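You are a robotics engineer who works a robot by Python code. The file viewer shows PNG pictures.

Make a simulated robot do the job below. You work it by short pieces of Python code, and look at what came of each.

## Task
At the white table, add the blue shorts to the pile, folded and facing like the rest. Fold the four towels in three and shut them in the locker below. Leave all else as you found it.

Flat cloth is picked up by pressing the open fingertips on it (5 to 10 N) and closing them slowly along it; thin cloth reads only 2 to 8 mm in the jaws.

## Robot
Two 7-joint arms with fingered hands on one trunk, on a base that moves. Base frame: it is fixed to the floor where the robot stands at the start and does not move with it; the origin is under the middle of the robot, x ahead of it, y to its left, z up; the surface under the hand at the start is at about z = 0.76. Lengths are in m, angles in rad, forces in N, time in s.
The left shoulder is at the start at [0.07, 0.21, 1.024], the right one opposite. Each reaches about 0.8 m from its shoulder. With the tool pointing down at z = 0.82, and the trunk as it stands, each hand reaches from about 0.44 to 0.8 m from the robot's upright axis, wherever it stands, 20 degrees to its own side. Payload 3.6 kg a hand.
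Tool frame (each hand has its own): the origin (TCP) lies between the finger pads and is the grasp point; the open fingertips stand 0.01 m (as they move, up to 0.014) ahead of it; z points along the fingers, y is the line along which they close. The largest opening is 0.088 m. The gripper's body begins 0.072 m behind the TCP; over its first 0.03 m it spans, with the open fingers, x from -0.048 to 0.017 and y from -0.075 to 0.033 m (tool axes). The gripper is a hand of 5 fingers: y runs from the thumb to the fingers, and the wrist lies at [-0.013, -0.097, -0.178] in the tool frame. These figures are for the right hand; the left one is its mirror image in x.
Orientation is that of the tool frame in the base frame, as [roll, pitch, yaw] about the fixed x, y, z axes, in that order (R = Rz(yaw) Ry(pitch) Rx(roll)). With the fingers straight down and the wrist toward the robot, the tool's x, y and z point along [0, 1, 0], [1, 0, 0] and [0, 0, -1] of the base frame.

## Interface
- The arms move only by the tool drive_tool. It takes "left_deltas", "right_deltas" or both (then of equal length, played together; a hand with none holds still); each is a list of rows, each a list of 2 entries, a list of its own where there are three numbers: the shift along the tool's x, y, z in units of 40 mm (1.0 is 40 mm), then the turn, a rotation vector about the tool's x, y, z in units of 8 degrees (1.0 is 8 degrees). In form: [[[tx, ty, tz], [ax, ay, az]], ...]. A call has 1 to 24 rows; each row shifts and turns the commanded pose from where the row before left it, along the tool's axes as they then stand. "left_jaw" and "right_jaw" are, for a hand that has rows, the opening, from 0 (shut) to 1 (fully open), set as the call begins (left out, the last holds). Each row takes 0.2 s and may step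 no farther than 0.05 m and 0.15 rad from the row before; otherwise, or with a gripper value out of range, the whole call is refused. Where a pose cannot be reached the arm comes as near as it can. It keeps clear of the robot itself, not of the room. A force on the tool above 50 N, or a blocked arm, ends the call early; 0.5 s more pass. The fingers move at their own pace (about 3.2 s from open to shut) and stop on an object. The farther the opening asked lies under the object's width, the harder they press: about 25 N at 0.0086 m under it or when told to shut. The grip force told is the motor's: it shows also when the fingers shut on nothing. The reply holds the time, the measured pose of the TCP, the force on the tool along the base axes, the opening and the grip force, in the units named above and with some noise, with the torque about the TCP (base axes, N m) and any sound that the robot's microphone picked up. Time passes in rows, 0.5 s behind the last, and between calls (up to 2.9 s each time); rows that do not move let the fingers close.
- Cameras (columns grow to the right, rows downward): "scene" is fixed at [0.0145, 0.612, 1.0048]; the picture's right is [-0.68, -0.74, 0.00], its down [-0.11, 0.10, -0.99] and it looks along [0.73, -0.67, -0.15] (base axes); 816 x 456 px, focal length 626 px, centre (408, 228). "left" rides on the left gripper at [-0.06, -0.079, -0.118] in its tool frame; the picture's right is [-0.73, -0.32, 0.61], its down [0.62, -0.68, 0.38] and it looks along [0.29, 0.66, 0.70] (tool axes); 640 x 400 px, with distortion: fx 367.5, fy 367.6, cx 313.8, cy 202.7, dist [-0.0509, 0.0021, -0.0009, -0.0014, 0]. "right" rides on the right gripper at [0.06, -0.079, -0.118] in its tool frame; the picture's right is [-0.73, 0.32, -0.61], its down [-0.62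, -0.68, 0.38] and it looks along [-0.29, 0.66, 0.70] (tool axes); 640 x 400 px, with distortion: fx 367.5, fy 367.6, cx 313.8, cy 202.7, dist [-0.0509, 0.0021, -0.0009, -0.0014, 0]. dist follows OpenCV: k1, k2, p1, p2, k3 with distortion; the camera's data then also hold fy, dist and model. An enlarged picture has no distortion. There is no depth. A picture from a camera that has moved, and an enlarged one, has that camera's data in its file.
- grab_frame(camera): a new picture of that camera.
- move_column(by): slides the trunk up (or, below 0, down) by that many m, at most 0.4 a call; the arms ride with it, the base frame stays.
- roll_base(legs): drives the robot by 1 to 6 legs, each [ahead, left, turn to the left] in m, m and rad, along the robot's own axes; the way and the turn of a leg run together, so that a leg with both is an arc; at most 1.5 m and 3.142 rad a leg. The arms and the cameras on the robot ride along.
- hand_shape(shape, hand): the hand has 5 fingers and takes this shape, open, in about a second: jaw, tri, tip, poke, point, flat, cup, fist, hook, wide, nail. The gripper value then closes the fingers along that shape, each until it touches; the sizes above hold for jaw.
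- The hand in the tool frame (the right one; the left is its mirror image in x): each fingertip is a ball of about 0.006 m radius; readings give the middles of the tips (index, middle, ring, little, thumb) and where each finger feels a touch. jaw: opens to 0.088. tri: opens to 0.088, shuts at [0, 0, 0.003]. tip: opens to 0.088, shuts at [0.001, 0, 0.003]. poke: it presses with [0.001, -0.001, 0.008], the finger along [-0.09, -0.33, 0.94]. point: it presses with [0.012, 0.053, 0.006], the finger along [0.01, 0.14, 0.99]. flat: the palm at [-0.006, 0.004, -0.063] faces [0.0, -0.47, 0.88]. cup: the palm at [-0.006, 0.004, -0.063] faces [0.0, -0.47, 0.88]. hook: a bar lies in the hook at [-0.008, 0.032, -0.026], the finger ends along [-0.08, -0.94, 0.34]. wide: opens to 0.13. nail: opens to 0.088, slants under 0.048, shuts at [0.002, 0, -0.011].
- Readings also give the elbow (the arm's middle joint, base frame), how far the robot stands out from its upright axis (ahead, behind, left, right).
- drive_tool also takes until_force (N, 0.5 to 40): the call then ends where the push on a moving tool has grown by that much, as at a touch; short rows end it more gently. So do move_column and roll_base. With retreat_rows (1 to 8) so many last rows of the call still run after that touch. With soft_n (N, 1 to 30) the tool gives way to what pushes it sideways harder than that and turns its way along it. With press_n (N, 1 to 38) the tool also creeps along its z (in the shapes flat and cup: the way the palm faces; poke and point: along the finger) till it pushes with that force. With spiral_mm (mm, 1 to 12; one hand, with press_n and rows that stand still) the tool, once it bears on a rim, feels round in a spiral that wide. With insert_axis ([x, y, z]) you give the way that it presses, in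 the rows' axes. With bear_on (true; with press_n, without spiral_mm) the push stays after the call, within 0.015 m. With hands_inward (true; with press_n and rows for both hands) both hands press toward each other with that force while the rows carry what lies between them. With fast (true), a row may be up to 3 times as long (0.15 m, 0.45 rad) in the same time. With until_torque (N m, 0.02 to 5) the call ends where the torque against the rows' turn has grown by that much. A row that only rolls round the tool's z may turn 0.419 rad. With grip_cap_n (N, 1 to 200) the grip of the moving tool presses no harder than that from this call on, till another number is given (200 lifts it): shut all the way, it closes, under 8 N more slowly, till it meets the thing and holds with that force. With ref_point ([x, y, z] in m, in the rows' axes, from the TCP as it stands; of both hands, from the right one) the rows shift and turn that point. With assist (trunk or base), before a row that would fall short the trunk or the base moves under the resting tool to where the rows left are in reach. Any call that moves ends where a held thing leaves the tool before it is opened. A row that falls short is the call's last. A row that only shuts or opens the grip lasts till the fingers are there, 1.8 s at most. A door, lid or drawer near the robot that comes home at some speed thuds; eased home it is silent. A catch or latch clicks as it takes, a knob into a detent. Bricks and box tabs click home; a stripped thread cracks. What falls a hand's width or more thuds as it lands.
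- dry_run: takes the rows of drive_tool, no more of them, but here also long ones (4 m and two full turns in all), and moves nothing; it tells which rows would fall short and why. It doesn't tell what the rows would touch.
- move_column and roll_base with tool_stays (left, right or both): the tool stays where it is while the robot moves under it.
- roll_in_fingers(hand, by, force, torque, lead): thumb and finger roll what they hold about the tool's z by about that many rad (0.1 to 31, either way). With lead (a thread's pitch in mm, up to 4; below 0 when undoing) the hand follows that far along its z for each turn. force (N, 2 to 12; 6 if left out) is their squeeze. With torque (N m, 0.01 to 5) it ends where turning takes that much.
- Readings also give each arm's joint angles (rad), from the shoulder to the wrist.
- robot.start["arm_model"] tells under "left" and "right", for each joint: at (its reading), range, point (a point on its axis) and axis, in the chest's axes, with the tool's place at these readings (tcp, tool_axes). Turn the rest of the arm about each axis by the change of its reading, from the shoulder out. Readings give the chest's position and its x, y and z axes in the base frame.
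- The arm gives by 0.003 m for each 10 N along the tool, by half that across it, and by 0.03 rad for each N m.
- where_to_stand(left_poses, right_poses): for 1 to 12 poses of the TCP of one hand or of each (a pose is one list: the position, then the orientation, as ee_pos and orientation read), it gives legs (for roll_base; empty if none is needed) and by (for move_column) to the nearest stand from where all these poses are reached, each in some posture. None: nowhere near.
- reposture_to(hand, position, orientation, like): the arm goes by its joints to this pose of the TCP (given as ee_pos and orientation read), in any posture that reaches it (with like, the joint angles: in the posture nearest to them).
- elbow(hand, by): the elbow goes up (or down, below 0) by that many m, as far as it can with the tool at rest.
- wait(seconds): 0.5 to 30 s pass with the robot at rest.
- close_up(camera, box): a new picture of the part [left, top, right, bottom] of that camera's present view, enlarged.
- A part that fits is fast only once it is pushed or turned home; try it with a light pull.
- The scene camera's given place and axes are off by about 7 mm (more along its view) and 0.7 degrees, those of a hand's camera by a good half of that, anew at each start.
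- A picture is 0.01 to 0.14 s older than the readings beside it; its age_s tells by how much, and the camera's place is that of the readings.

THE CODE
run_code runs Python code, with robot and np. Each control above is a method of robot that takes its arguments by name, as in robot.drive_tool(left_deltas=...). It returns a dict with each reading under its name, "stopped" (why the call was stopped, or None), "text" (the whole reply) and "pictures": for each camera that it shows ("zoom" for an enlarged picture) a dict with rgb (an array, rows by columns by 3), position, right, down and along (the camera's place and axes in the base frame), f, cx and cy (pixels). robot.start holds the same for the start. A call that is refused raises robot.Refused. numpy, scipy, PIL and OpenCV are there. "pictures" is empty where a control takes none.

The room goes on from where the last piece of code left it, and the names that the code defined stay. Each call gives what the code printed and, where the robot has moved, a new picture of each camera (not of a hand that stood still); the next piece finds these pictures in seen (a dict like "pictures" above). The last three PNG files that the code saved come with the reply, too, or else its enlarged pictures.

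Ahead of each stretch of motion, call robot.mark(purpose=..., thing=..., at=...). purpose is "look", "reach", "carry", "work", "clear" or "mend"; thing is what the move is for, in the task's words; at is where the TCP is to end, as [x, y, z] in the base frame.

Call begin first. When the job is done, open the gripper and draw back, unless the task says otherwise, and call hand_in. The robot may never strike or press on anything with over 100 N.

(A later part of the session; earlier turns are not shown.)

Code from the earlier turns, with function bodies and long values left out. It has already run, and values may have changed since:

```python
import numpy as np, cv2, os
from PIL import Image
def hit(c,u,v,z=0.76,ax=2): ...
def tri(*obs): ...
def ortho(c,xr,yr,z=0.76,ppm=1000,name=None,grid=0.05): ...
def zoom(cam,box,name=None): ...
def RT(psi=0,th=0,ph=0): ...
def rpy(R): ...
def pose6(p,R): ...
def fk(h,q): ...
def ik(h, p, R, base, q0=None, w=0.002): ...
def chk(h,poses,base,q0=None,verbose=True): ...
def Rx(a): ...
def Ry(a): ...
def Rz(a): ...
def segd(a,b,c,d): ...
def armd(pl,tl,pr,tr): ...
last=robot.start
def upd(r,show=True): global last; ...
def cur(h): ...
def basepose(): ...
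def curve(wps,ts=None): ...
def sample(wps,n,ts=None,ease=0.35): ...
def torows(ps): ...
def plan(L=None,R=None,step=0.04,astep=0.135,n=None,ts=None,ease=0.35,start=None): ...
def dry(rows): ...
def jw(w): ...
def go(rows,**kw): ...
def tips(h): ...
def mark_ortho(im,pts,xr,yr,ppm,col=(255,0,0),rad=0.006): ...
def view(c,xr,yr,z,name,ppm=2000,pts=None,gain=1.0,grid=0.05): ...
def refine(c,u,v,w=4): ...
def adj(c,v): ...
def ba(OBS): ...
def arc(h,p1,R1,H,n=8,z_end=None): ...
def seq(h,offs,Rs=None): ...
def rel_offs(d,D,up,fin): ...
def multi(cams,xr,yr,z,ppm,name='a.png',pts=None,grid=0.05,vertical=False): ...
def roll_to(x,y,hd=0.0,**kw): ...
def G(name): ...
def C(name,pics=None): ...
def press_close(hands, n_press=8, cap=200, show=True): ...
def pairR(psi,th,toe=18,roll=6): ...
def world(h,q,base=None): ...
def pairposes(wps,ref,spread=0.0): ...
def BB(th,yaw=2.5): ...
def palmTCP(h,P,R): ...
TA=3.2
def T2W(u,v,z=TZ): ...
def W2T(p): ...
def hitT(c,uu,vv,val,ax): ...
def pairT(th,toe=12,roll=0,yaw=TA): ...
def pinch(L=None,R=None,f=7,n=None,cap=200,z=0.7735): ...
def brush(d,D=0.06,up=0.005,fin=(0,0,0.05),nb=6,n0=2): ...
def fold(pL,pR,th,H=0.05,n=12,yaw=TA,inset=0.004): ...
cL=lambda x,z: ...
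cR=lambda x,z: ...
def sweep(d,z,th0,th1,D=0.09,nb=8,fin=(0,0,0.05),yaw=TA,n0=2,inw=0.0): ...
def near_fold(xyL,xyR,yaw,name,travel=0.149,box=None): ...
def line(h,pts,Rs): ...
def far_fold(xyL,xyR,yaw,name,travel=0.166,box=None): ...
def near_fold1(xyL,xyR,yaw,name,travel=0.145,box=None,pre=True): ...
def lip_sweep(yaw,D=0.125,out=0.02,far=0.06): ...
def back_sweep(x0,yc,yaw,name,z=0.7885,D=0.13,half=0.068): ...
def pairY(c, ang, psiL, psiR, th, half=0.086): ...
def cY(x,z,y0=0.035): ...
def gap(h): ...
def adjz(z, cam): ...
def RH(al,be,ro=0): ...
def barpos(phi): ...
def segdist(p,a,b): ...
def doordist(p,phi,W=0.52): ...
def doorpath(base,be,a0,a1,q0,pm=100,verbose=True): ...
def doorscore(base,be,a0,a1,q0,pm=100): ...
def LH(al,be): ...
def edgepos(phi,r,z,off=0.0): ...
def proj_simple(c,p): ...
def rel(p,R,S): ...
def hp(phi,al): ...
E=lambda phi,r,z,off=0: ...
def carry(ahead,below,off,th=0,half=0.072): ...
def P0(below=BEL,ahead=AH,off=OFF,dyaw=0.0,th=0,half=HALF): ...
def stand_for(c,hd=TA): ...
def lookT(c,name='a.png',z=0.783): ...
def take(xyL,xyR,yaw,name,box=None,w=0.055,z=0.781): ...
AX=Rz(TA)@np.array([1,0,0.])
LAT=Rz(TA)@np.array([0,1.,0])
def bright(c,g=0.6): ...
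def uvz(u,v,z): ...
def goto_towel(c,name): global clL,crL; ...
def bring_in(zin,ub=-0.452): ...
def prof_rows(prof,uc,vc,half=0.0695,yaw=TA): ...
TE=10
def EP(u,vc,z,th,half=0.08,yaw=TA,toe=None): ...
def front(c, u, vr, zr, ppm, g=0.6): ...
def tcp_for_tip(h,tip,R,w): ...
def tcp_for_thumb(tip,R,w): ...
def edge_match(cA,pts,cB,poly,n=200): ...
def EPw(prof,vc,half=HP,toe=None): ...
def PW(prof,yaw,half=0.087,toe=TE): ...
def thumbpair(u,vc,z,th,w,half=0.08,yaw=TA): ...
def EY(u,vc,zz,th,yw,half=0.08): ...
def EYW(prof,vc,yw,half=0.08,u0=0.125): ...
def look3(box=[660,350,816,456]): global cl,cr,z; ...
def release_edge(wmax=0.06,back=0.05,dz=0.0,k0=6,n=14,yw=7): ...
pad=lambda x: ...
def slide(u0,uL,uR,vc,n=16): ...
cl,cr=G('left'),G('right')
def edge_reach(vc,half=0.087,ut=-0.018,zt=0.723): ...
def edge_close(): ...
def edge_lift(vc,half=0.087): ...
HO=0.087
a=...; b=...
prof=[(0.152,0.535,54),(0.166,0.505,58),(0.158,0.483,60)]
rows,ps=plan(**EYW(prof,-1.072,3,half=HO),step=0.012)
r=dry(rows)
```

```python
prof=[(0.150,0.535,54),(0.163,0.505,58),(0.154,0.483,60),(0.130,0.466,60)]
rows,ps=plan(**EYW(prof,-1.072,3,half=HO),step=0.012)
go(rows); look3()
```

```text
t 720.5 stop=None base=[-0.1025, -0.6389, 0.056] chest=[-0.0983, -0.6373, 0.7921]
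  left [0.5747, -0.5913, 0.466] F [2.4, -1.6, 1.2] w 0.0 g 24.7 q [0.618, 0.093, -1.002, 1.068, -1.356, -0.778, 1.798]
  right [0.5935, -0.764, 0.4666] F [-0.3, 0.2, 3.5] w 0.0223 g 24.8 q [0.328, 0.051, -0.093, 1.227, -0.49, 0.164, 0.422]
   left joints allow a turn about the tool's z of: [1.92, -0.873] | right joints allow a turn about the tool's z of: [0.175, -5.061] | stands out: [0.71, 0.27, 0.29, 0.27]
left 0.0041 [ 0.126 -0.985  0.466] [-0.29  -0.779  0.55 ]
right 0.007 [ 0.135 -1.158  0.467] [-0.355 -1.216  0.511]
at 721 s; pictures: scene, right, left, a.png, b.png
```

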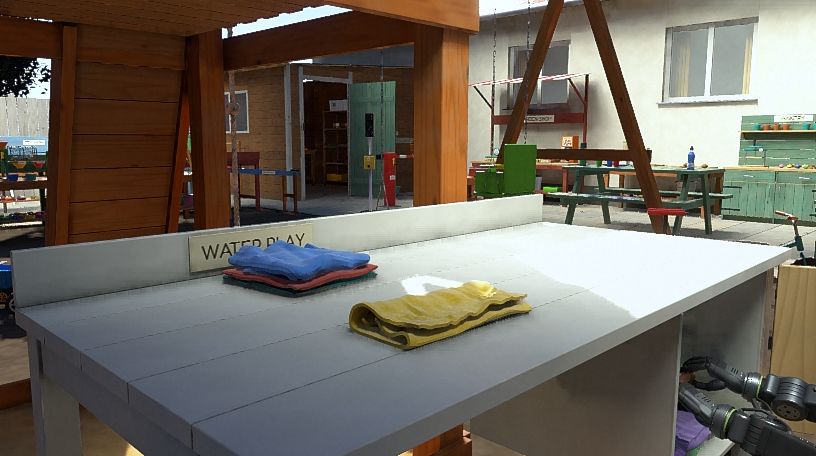

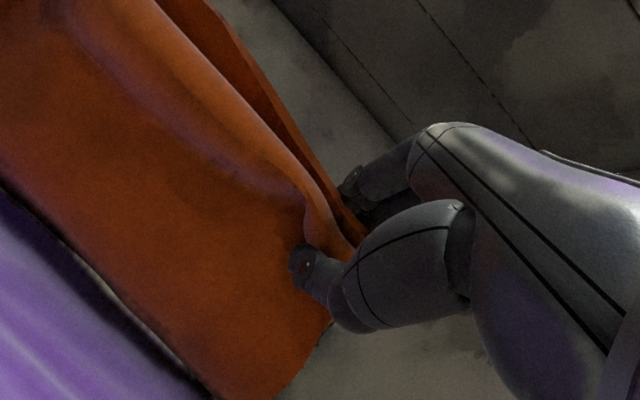

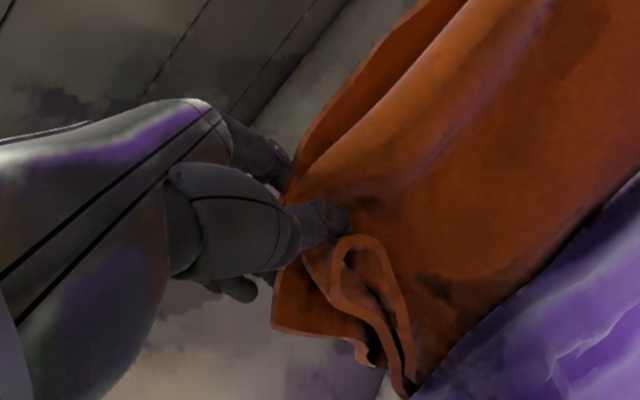

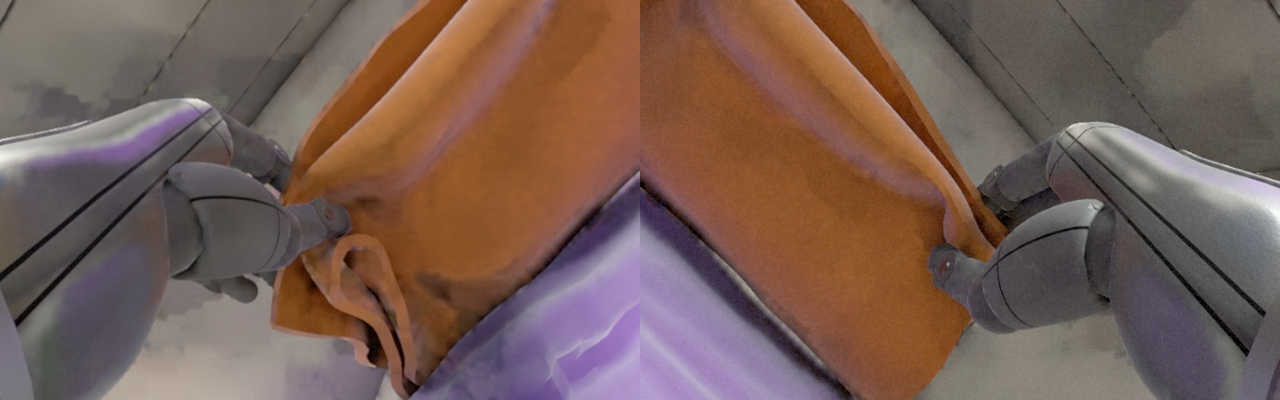

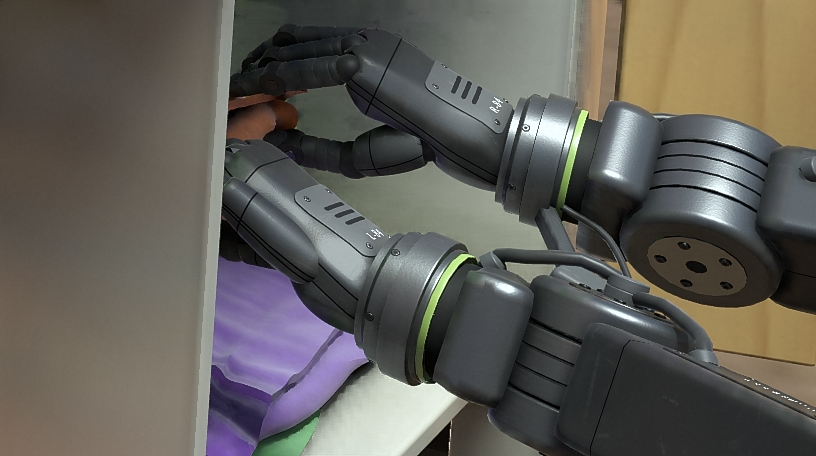

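```python
prof=[(0.112,0.447,60),(0.102,0.428,60)]
rows,ps=plan(**EYW(prof,-1.072,3,half=HO),step=0.011); r=robot.dry_run(**rows); print(r['text'][:60])
go(rows); look3()
for h in ('left','right'): print(h,np.array([W2T(t) for t in tips(h)]).round(3).tolist())
Image.fromarray(np.vstack([front(cl,0.075,(-0.92,-1.24),(0.35,0.47),3000),front(cr,0.075,(-0.92,-1.24),(0.35,0.47),3000)])).save('c.png')
```

```text
every row is in reach
left fingertips at the last pose, as n
t 722.3 stop=None base=[-0.1025, -0.6389, 0.056] chest=[-0.0986, -0.6373, 0.7921]
  left [0.5456, -0.5943, 0.428] F [2.4, -1.8, 1.6] w 0.0 g 24.7 q [0.555, 0.094, -1.054, 1.037, -1.454, -0.843, 1.901]
  right [0.565, -0.7673, 0.427] F [0.4, 0.2, 3.6] w 0.0223 g 24.9 q [0.244, 0.01, -0.03, 1.203, -0.494, 0.278, 0.361]
   left joints allow a turn about the tool's z of: [2.094, -0.698] | right joints allow a turn about the tool's z of: [0.175, -4.887] | stands out: [0.68, 0.27, 0.29, 0.27]
left 0.0041 [ 0.097 -0.986  0.428] [-0.306 -0.779  0.538]
right 0.007 [ 0.106 -1.16   0.427] [-0.379 -1.206  0.502]
left [[0.113, -0.994, 0.449], [0.099, -0.978, 0.426], [0.101, -0.964, 0.438], [0.093, -0.953, 0.445], [0.101, -0.999, 0.44]]
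right [[0.124, -1.15, 0.446], [0.12, -1.166, 0.435], [0.119, -1.179, 0.446], [0.113, -1.192, 0.455], [0.105, -1.155, 0.431]]
at 722 s; pictures: scene, right, left, a.png, b.png, c.png
```

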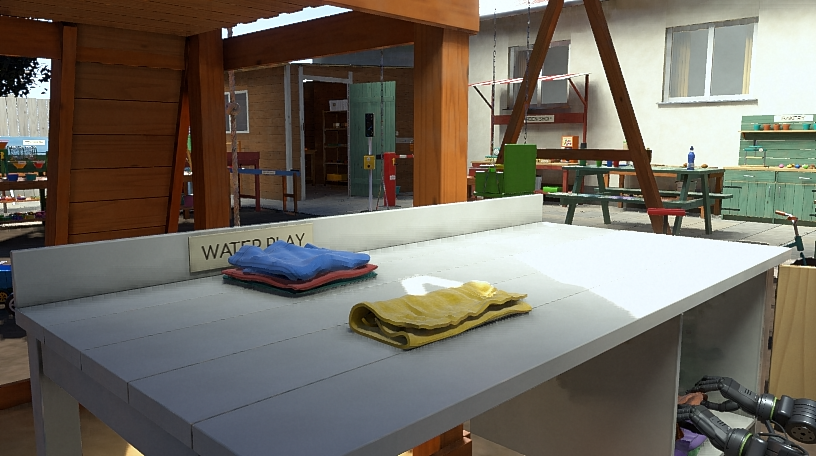

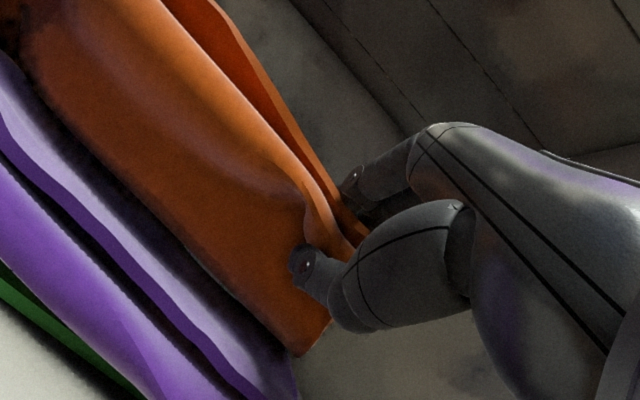

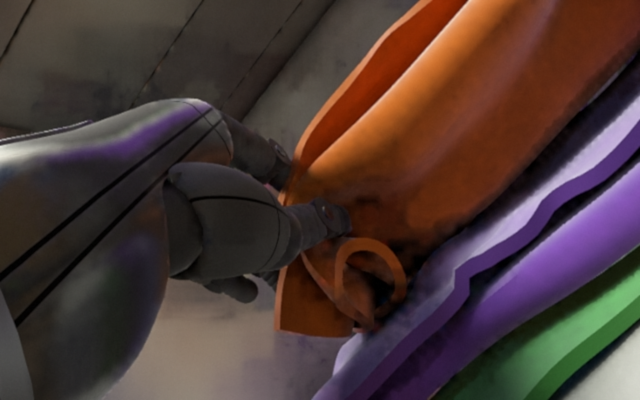

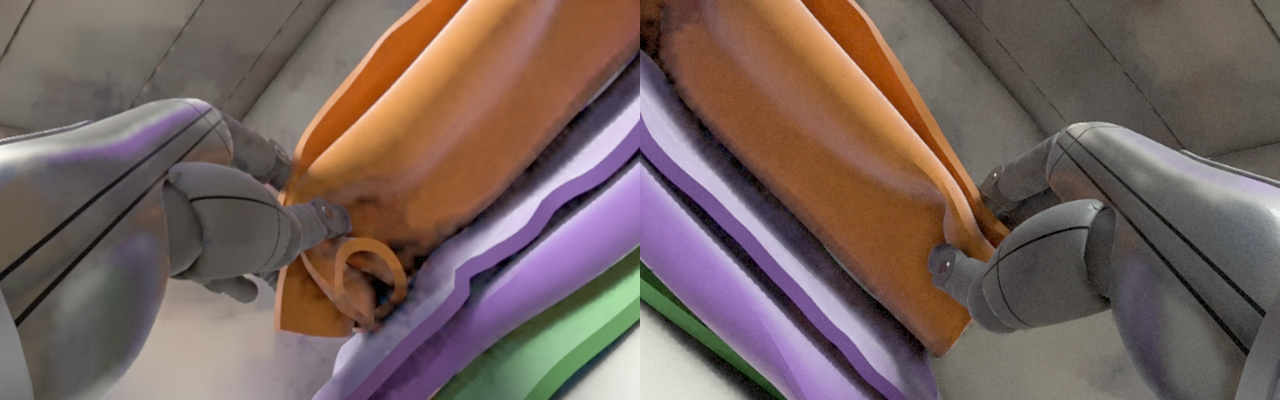

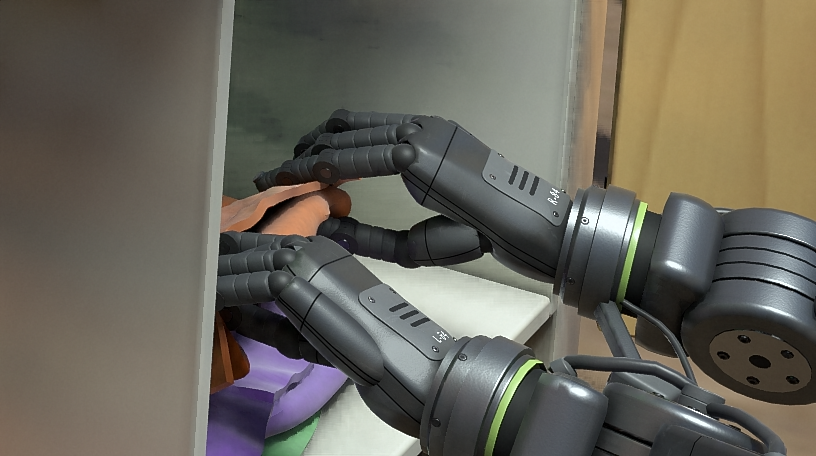

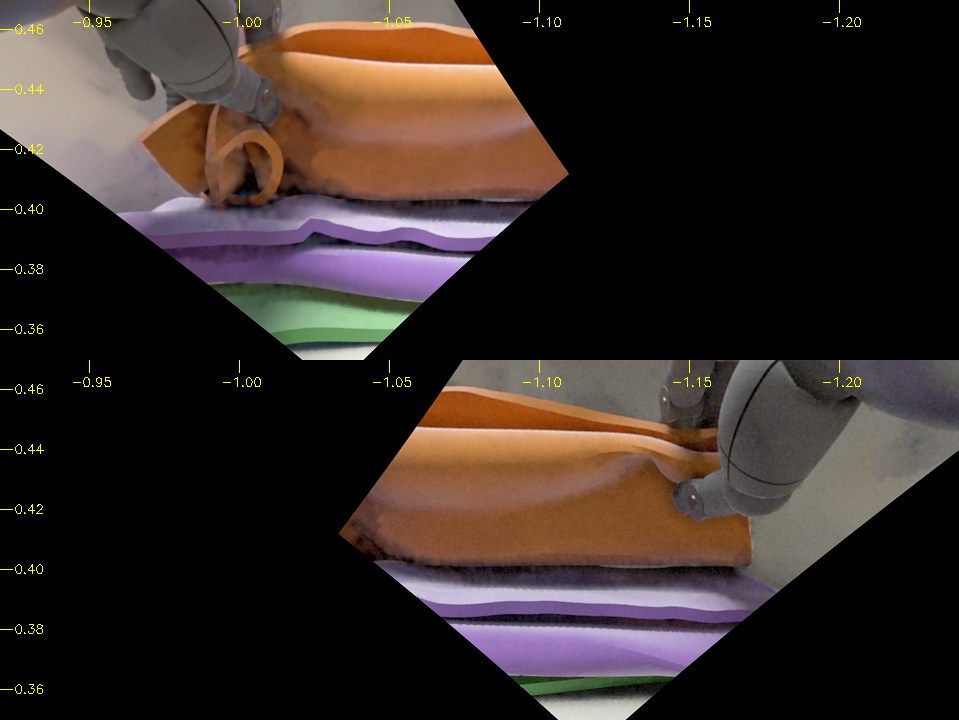

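```python
def release_sweep(outL=0.06,outR=0.045,back=0.045,dzL=-0.008,dzR=-0.008,wmax=0.06,n=18,k0=5):
    rows={}; ends=[]
    for h,sg,out,dz in (('left',1,outL,dzL),('right',-1,outR,dzR)):
        p,R=cur(h); o0=np.array(last[h+'_fingertips'][4]); th=p+R@o0; ps=[(p,R)]
        for k in range(1,n+1):
            w=min(wmax,0.0055*k); o1=np.array([0,-(w/2+0.006),0.003]); a=min(1,k/4); o=(1-a)*o0+a*o1
            s=max(0,(k-k0)/(n-k0)); so=np.sin(s*np.pi/2)**1.5
            T=th+LAT*sg*(out*so+0.005*a)-AX*back*s**2.5+np.array([0,0,dz*min(1,k/8)])
            ps.append((T-R@o,R))
        rows[h+'_deltas']=torows(ps); ends.append(ps[-1][0])
    return rows,(ends[0]+ends[1])/2
rows,pe=release_sweep(dzL=-0.012,dzR=-0.010)
r=robot.dry_run(**rows); print(r['text'][:60])
robot.mark(purpose='clear',thing='orange towel',at=[float(x) for x in pe])
r=go(rows,left_jaw=jw(0.06),right_jaw=jw(0.06)); look3()
for h in ('left','right'): print(h,np.array([W2T(t) for t in tips(h)]).round(3).tolist())
Image.fromarray(np.vstack([front(cl,0.065,(-0.92,-1.24),(0.35,0.47),3000),front(cr,0.065,(-0.92,-1.24),(0.35,0.47),3000)])).save('c.png')
```

```text
every row is in reach
left fingertips at the last pose, as n
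t 726.4 stop=None base=[-0.1025, -0.6389, 0.056] chest=[-0.0988, -0.6373, 0.7921]
  left [0.518, -0.5488, 0.4603] F [2.3, -1.9, 1.4] w 0.0611 g 0.0 q [0.459, 0.293, -0.991, 1.398, -1.307, -0.822, 1.696]
  right [0.5347, -0.8072, 0.4541] F [0.2, 0.0, 4.1] w 0.0601 g 0.0 q [0.119, 0.168, -0.089, 1.456, -0.44, 0.155, 0.473]
   left joints allow a turn about the tool's z of: [2.094, -1.222] | right joints allow a turn about the tool's z of: [0.349, -4.538] | stands out: [0.66, 0.27, 0.35, 0.31]
left 0.0602 [ 0.072 -0.939  0.46 ] [-0.334 -0.717  0.53 ]
right 0.0615 [ 0.074 -1.198  0.454] [-0.417 -1.252  0.495]
left [[0.093, -0.949, 0.488], [0.093, -0.936, 0.491], [0.092, -0.922, 0.495], [0.082, -0.91, 0.504], [0.056, -0.934, 0.428]]
right [[0.093, -1.186, 0.483], [0.096, -1.2, 0.484], [0.096, -1.213, 0.488], [0.088, -1.227, 0.497], [0.058, -1.206, 0.421]]
at 726 s; pictures: scene, right, left, a.png, b.png, c.png
```

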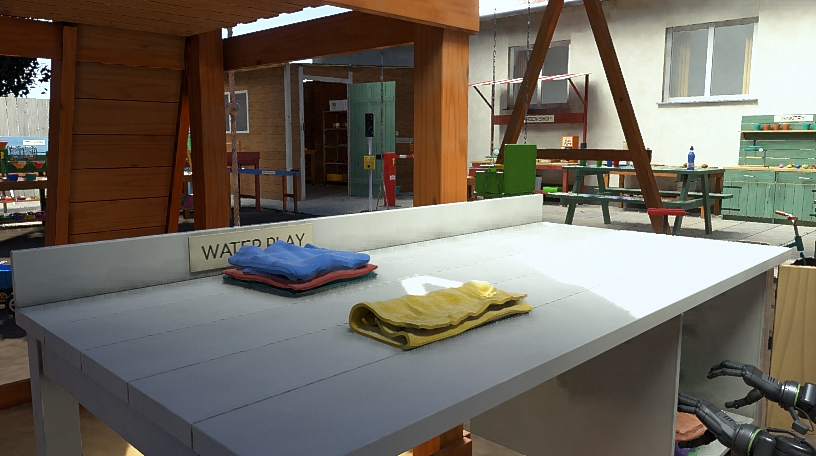

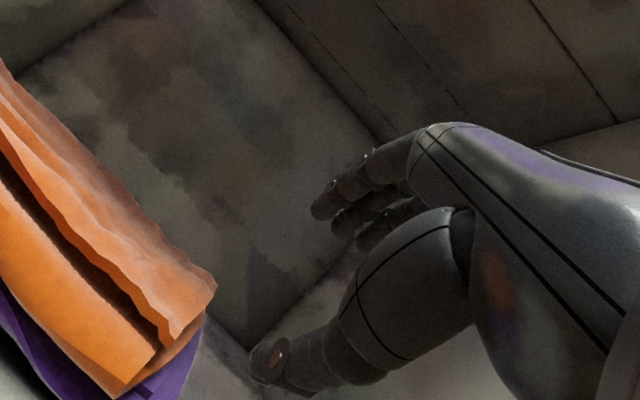

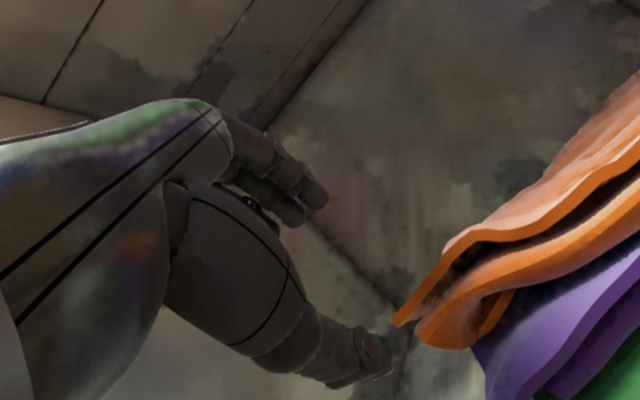

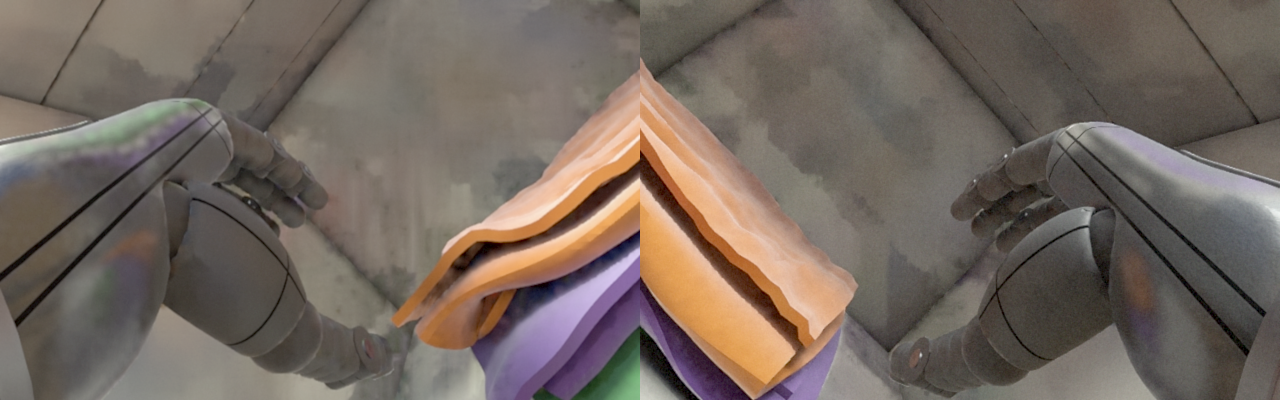

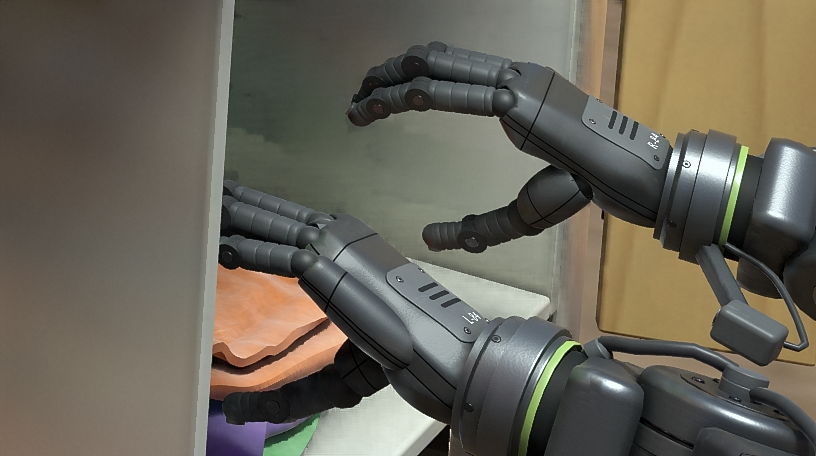

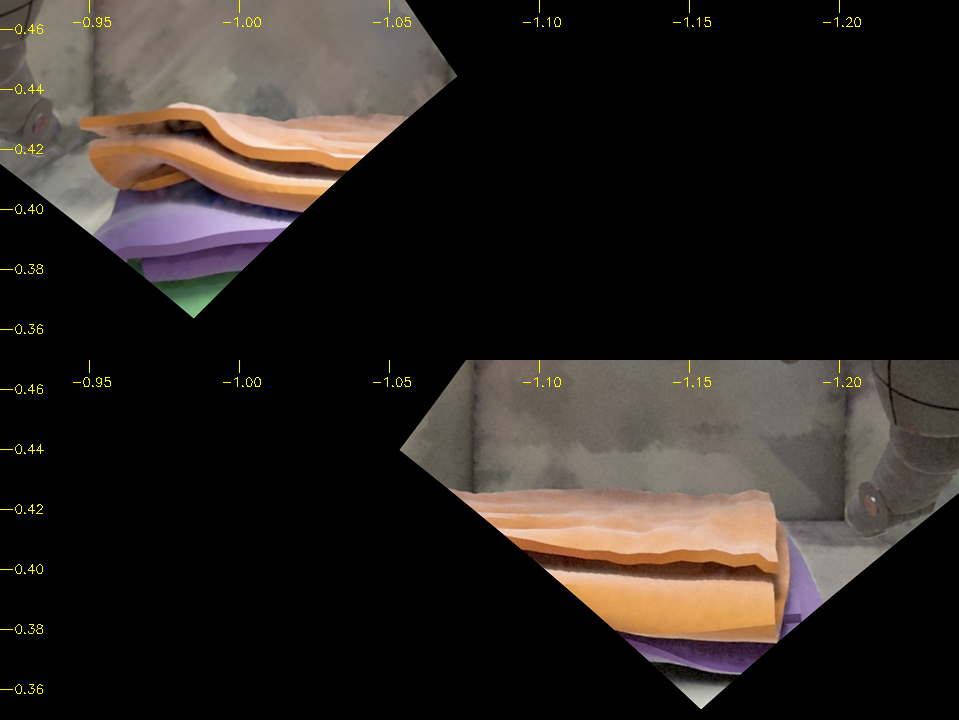

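```python
zl=adjz(zoom('left',[380,220,600,380]),'left'); zr=adjz(zoom('right',[20,240,260,400]),'right')
Image.fromarray(bright(zl,0.5)['rgb']).save('a.png'); Image.fromarray(bright(zr,0.55)['rgb']).save('b.png')
z=adjz(zoom('scene',[670,395,730,456],'c.png'),'scene')
```

```text
at 726 s; pictures: a.png, b.png, c.png
```

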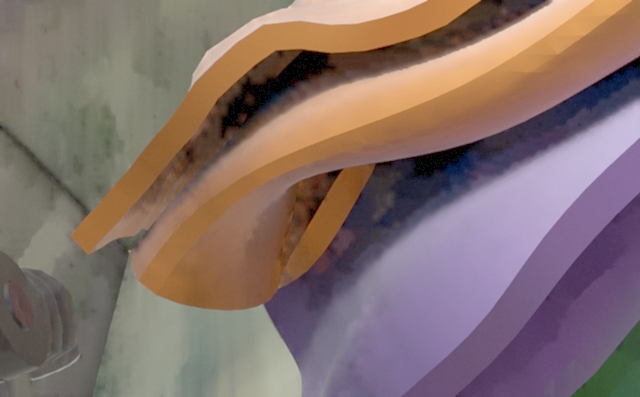

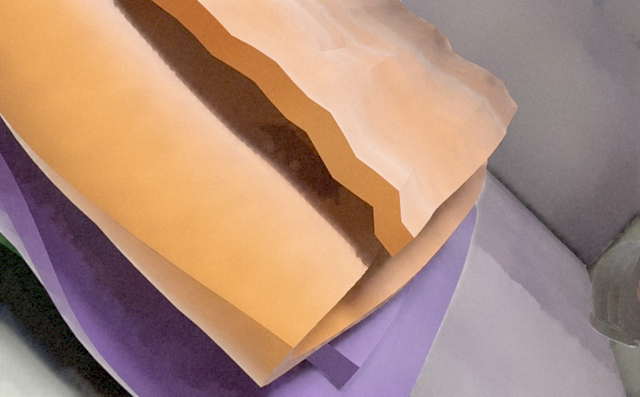

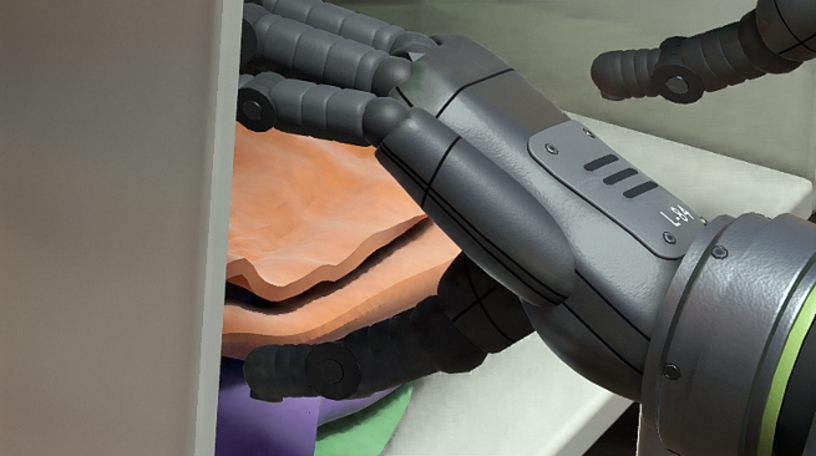

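```python
pl,Rl=cur('left')
R1=Rz(TA-10)@Ry(-45)@RT(-TE)
L=[(T2W(0.055,-0.92,0.475),Rz(TA-3)@Ry(-54)@RT(-TE)),(T2W(0.055,-0.905,0.49),R1)]
rows,ps=plan(L=L,step=0.02); r=robot.dry_run(**rows); print(r['text'][:400])
q,ep,er,pts=ik('left',*L[-1],basepose(),last['left_joint angles']); print(np.array([W2T(p) for p in pts]).round(3))
```

```text
every row is in reach
left fingertips at the last pose, as now bent (base frame): [[0.525, -0.53, 0.512], [0.528, -0.516, 0.514], [0.53, -0.503, 0.518], [0.525, -0.489, 0.529], [0.476, -0.506, 0.462]]
[[-0.482 -0.852  0.792]
 [-0.482 -0.784  0.793]
 [-0.436 -0.728  0.735]
 [-0.312 -0.619  0.595]
 [-0.242 -0.681  0.568]
 [-0.129 -0.843  0.55 ]
 [-0.076 -0.858  0.542]]
at 726 s; pictures: scene
```

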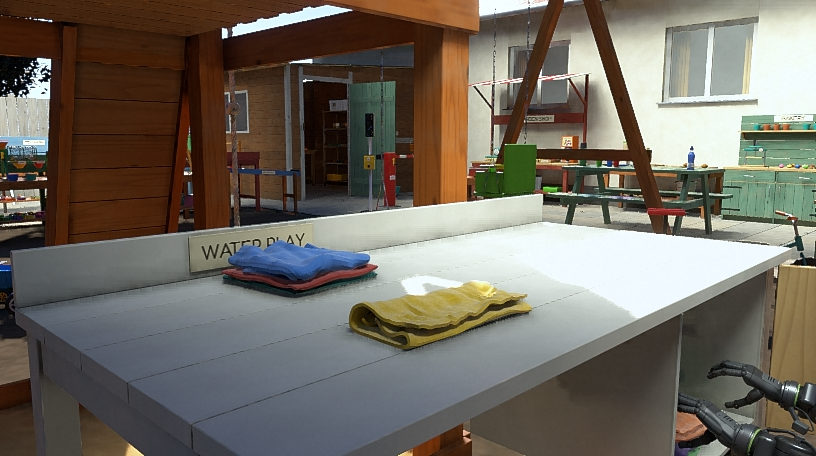

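```python
L=[(T2W(0.035,-0.925,0.47),Rz(TA-3)@Ry(-54)@RT(-TE)),(T2W(-0.005,-0.893,0.485),R1)]
rows,ps=plan(L=L,step=0.02); r=robot.dry_run(**rows); print(r['text'][:60])
robot.mark(purpose='look',thing='orange towel',at=[float(x) for x in L[-1][0]])
go(rows)
cl=G('left'); print(W2T(cl['position']).round(3))
d=T2W(0.11,-0.99,0.41)-cl['position']; px=cl['cx']+cl['f']*(d@cl['right'])/(d@cl['along']); py=cl['cy']+cl['f']*(d@cl['down'])/(d@cl['along']); print(px,py)
zl=adjz(zoom('left',[int(px-110),int(min(py+70,400)-140),int(px+110),int(min(py+70,400))]),'left')
Image.fromarray(bright(zl,0.5)['rgb']).save('a.png')
Image.fromarray(front(zl,0.11,(-0.92,-1.1),(0.35,0.47),5000,0.5)).save('b.png')
z=adjz(zoom('scene',[670,395,730,456],'c.png'),'scene')
```

```text
every row is in reach
left fingertips at the last pose, as n
t 728.1 stop=None base=[-0.1025, -0.6389, 0.056] chest=[-0.099, -0.6369, 0.7922]
  left [0.4381, -0.5068, 0.485] F [2.2, -1.4, 1.2] w 0.0611 g 0.1 q [0.408, 0.719, -0.997, 1.951, -0.641, -0.71, 1.295]
  right [0.5348, -0.8069, 0.4544] F [0.1, -0.3, 4.2] w 0.0601 g 0.0 q [0.119, 0.168, -0.089, 1.454, -0.44, 0.155, 0.471]
   left joints allow a turn about the tool's z of: [1.745, -1.571] | stands out: [0.66, 0.27, 0.47, 0.31]
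[-0.149 -0.91   0.506]
491.5422339437406 208.72118455510525
at 728 s; pictures: scene, left, a.png, b.png, c.png
```

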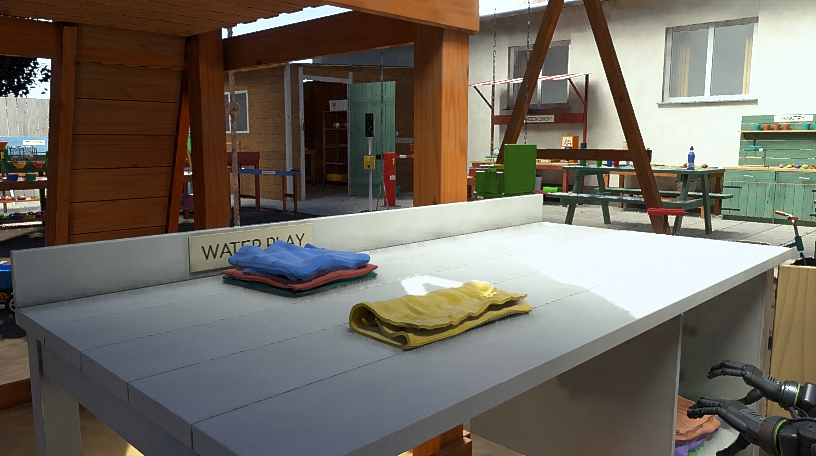

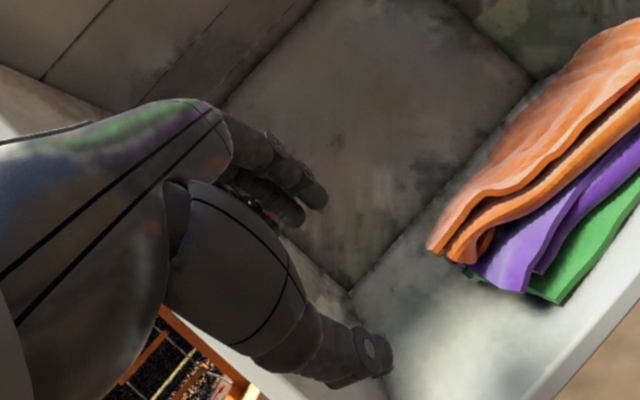

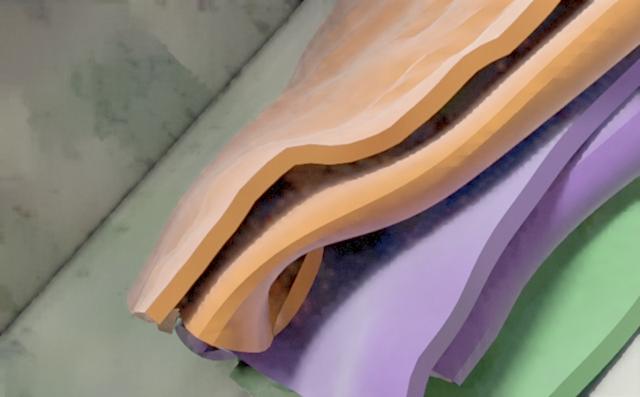

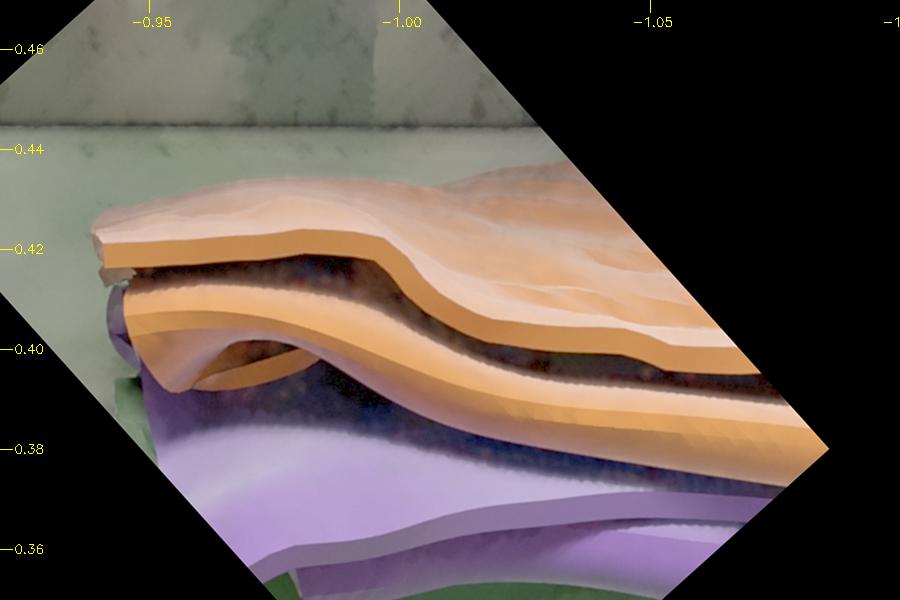

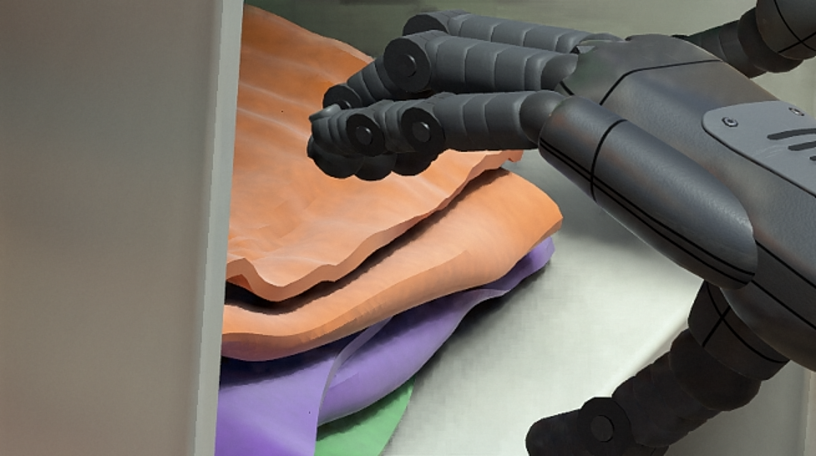

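```python
Rl=EY(0.1,-1.0,0.45,52,3)[0][1]; o=np.array([0,-(0.075/2+0.006),0.003])
pts=[(0.025,-0.962,0.425),(0.062,-0.988,0.408),(0.10,-0.992,0.4045),(0.130,-0.994,0.408)]
L=[(T2W(*t)-Rl@o,Rl) for t in pts]
rows,ps=plan(L=L,n=13,ease=0.3); r=robot.dry_run(**rows); print(r['text'][:60])
print(np.array([W2T(p+r_@o) for p,r_ in ps['left']]).round(3))
if 'every row' in r['text']:
    robot.mark(purpose='mend',thing='orange towel',at=[float(x) for x in L[-1][0]])
    go(rows,left_jaw=jw(0.075)); look3()
```

```text
every row is in reach
left fingertips at the last pose, as n
[[-0.032 -0.88   0.453]
 [-0.026 -0.893  0.45 ]
 [-0.019 -0.906  0.446]
 [-0.01  -0.921  0.442]
 [ 0.001 -0.935  0.437]
 [ 0.013 -0.949  0.431]
 [ 0.026 -0.962  0.425]
 [ 0.039 -0.975  0.417]
 [ 0.053 -0.985  0.41 ]
 [ 0.07  -0.989  0.407]
 [ 0.087 -0.991  0.405]
 [ 0.103 -0.992  0.405]
 [ 0.118 -0.993  0.406]
 [ 0.13  -0.994  0.408]]
t 731.3 stop=None base=[-0.1025, -0.6389, 0.056] chest=[-0.0985, -0.6375, 0.7914]
  left [0.6049, -0.6053, 0.4437] F [1.4, -1.8, 1.4] w 0.0754 g 0.1 q [0.728, -0.017, -1.011, 0.826, -1.227, -0.693, 1.791]
  right [0.5348, -0.8073, 0.4542] F [0.3, 0.1, 4.1] w 0.0601 g 0.0 q [0.119, 0.169, -0.091, 1.459, -0.438, 0.152, 0.473]
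   left joints allow a turn about the tool's z of: [2.269, -0.524] | stands out: [0.74, 0.27, 0.27, 0.31]
left 0.0759 [ 0.155 -1.001  0.444] [-0.266 -0.813  0.573]
right 0.0615 [ 0.074 -1.198  0.454] [-0.417 -1.253  0.494]
at 731 s; pictures: scene, left, a.png, b.png
```

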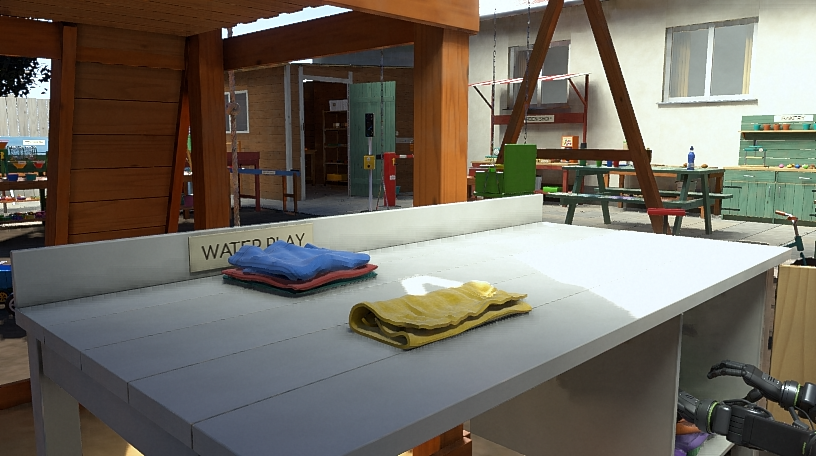

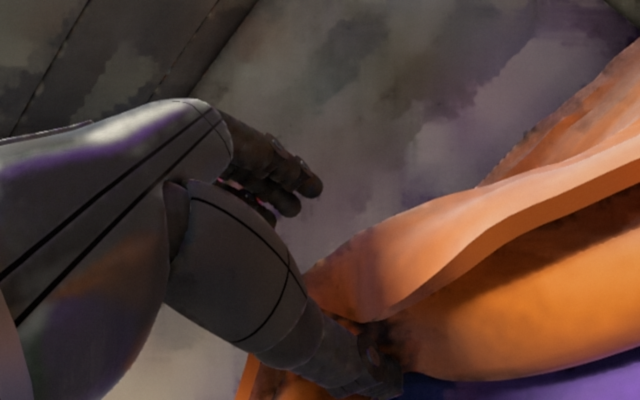

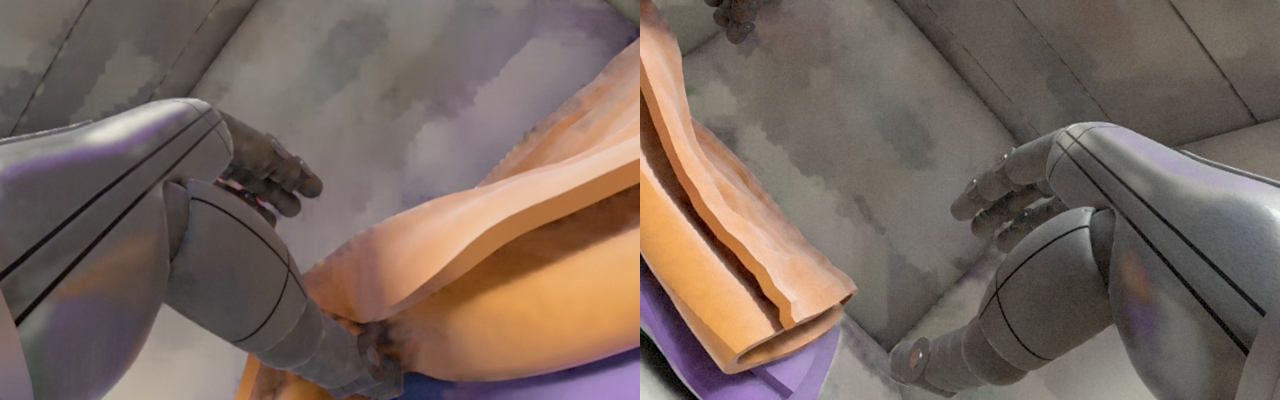

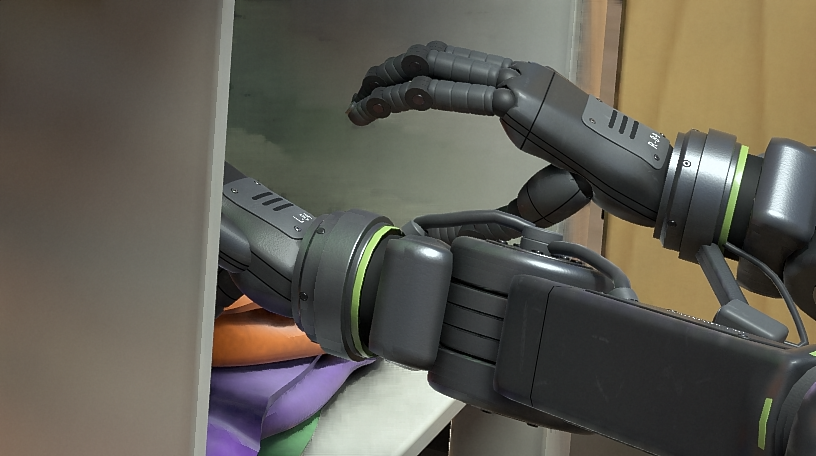

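```python
zl=adjz(zoom('left',[220,220,510,400]),'left')
Image.fromarray(bright(zl,0.5)['rgb']).save('a.png')
Image.fromarray(np.vstack([front(cl,0.12,(-0.92,-1.24),(0.35,0.49),2800),front(cr,0.09,(-0.92,-1.24),(0.35,0.49),2800)])).save('b.png')
print(last['text'])
```

```text
time_s: 731.3
left_ee_pos: [0.6049, -0.6053, 0.4437]
left_orientation: [2.238, -0.137, 1.574]
left_force: [1.4, -1.8, 1.4]
left_moment: [0.05, 0.19, 0.17]
left_width: 0.0754
left_grasp_force: 0.1
left_shape: jaw
left_fingertips: [[-0.0046, 0.0436, 0.004], [0.009, 0.0432, 0.0032], [0.0228, 0.0435, 0.0009], [0.0344, 0.0405, -0.0132], [0.0003, -0.0443, 0.0031]]
left_joint angles: [0.728, -0.017, -1.011, 0.826, -1.227, -0.693, 1.791]
left_elbow: [0.174, -0.442, 0.573]
right_ee_pos: [0.5348, -0.8073, 0.4542]
right_orientation: [2.101, 0.147, 1.768]
right_force: [0.3, 0.1, 4.1]
right_moment: [-0.2, 0.53, 0.09]
right_width: 0.0601
right_grasp_force: 0.0
right_shape: jaw
right_fingertips: [[0.0047, 0.036, 0.0027], [-0.0088, 0.0361, 0.0035], [-0.0228, 0.0365, 0.0014], [-0.0366, 0.0378, -0.0112], [-0.0002, -0.0373, 0.0026]]
right_joint angles: [0.119, 0.169, -0.091, 1.459, -0.438, 0.152, 0.473]
right_elbow: [0.048, -0.889, 0.494]
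left joints allow a turn about the tool's z of: [2.269, -0.524]
trunk travel left (down, up): [-0.328, 0.612]
robot x, y, heading: [-0.1025, -0.6389, 0.056]
stands out: [0.74, 0.27, 0.27, 0.31]
chest position: [-0.0985, -0.6375, 0.7914]
chest axes: [[0.9985, 0.0547, -0.0026], [-0.0547, 0.9985, 0.0006], [0.0027, -0.0005, 1.0]]
at 731 s; pictures: a.png, b.png
```

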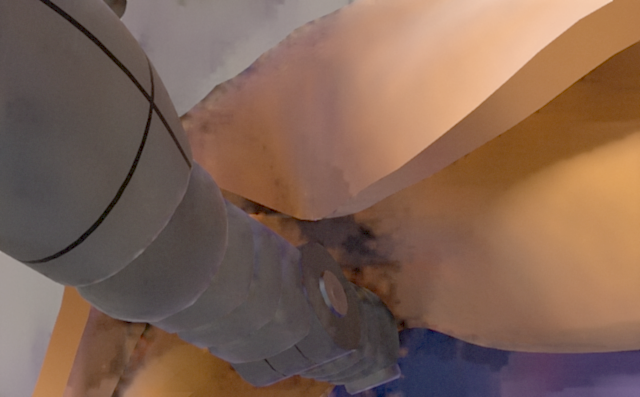

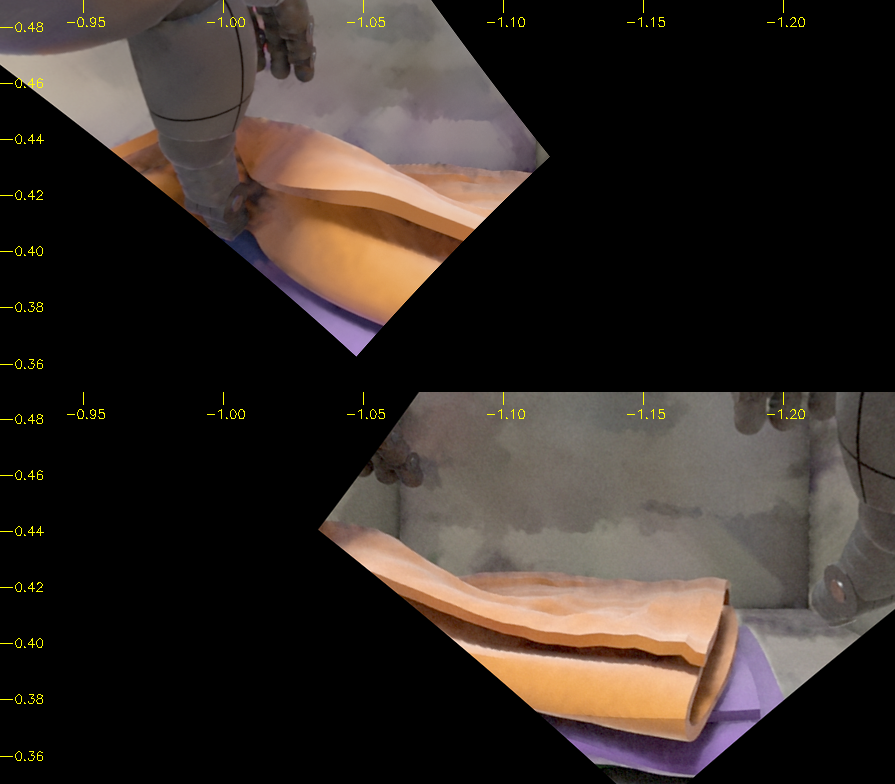

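```python
pts=[(0.105,-0.991,0.413),(0.07,-0.985,0.418),(0.035,-0.975,0.42)]
L=[(T2W(*t)-Rl@o,Rl) for t in pts]
rows,ps=plan(L=L,n=9,ease=0.3)
go(rows); look3()
Image.fromarray(np.vstack([front(cl,0.09,(-0.92,-1.24),(0.35,0.49),2800),front(cr,0.09,(-0.92,-1.24),(0.35,0.49),2800)])).save('c.png')
```

```text
t 733.6 stop=None base=[-0.1025, -0.6389, 0.056] chest=[-0.0988, -0.6373, 0.7917]
  left [0.5079, -0.591, 0.4555] F [2.1, -1.3, 1.4] w 0.0754 g 0.0 q [0.464, 0.216, -0.998, 1.447, -1.059, -0.859, 1.447]
  right [0.5348, -0.8072, 0.4543] F [0.2, -0.1, 4.7] w 0.0601 g 0.1 q [0.119, 0.169, -0.091, 1.457, -0.44, 0.154, 0.473]
   left joints allow a turn about the tool's z of: [1.92, -0.873] | stands out: [0.66, 0.27, 0.33, 0.31]
left 0.0759 [ 0.059 -0.981  0.456] [-0.33  -0.741  0.526]
right 0.0615 [ 0.074 -1.198  0.454] [-0.417 -1.253  0.495]
at 734 s; pictures: scene, left, a.png, b.png, c.png
```

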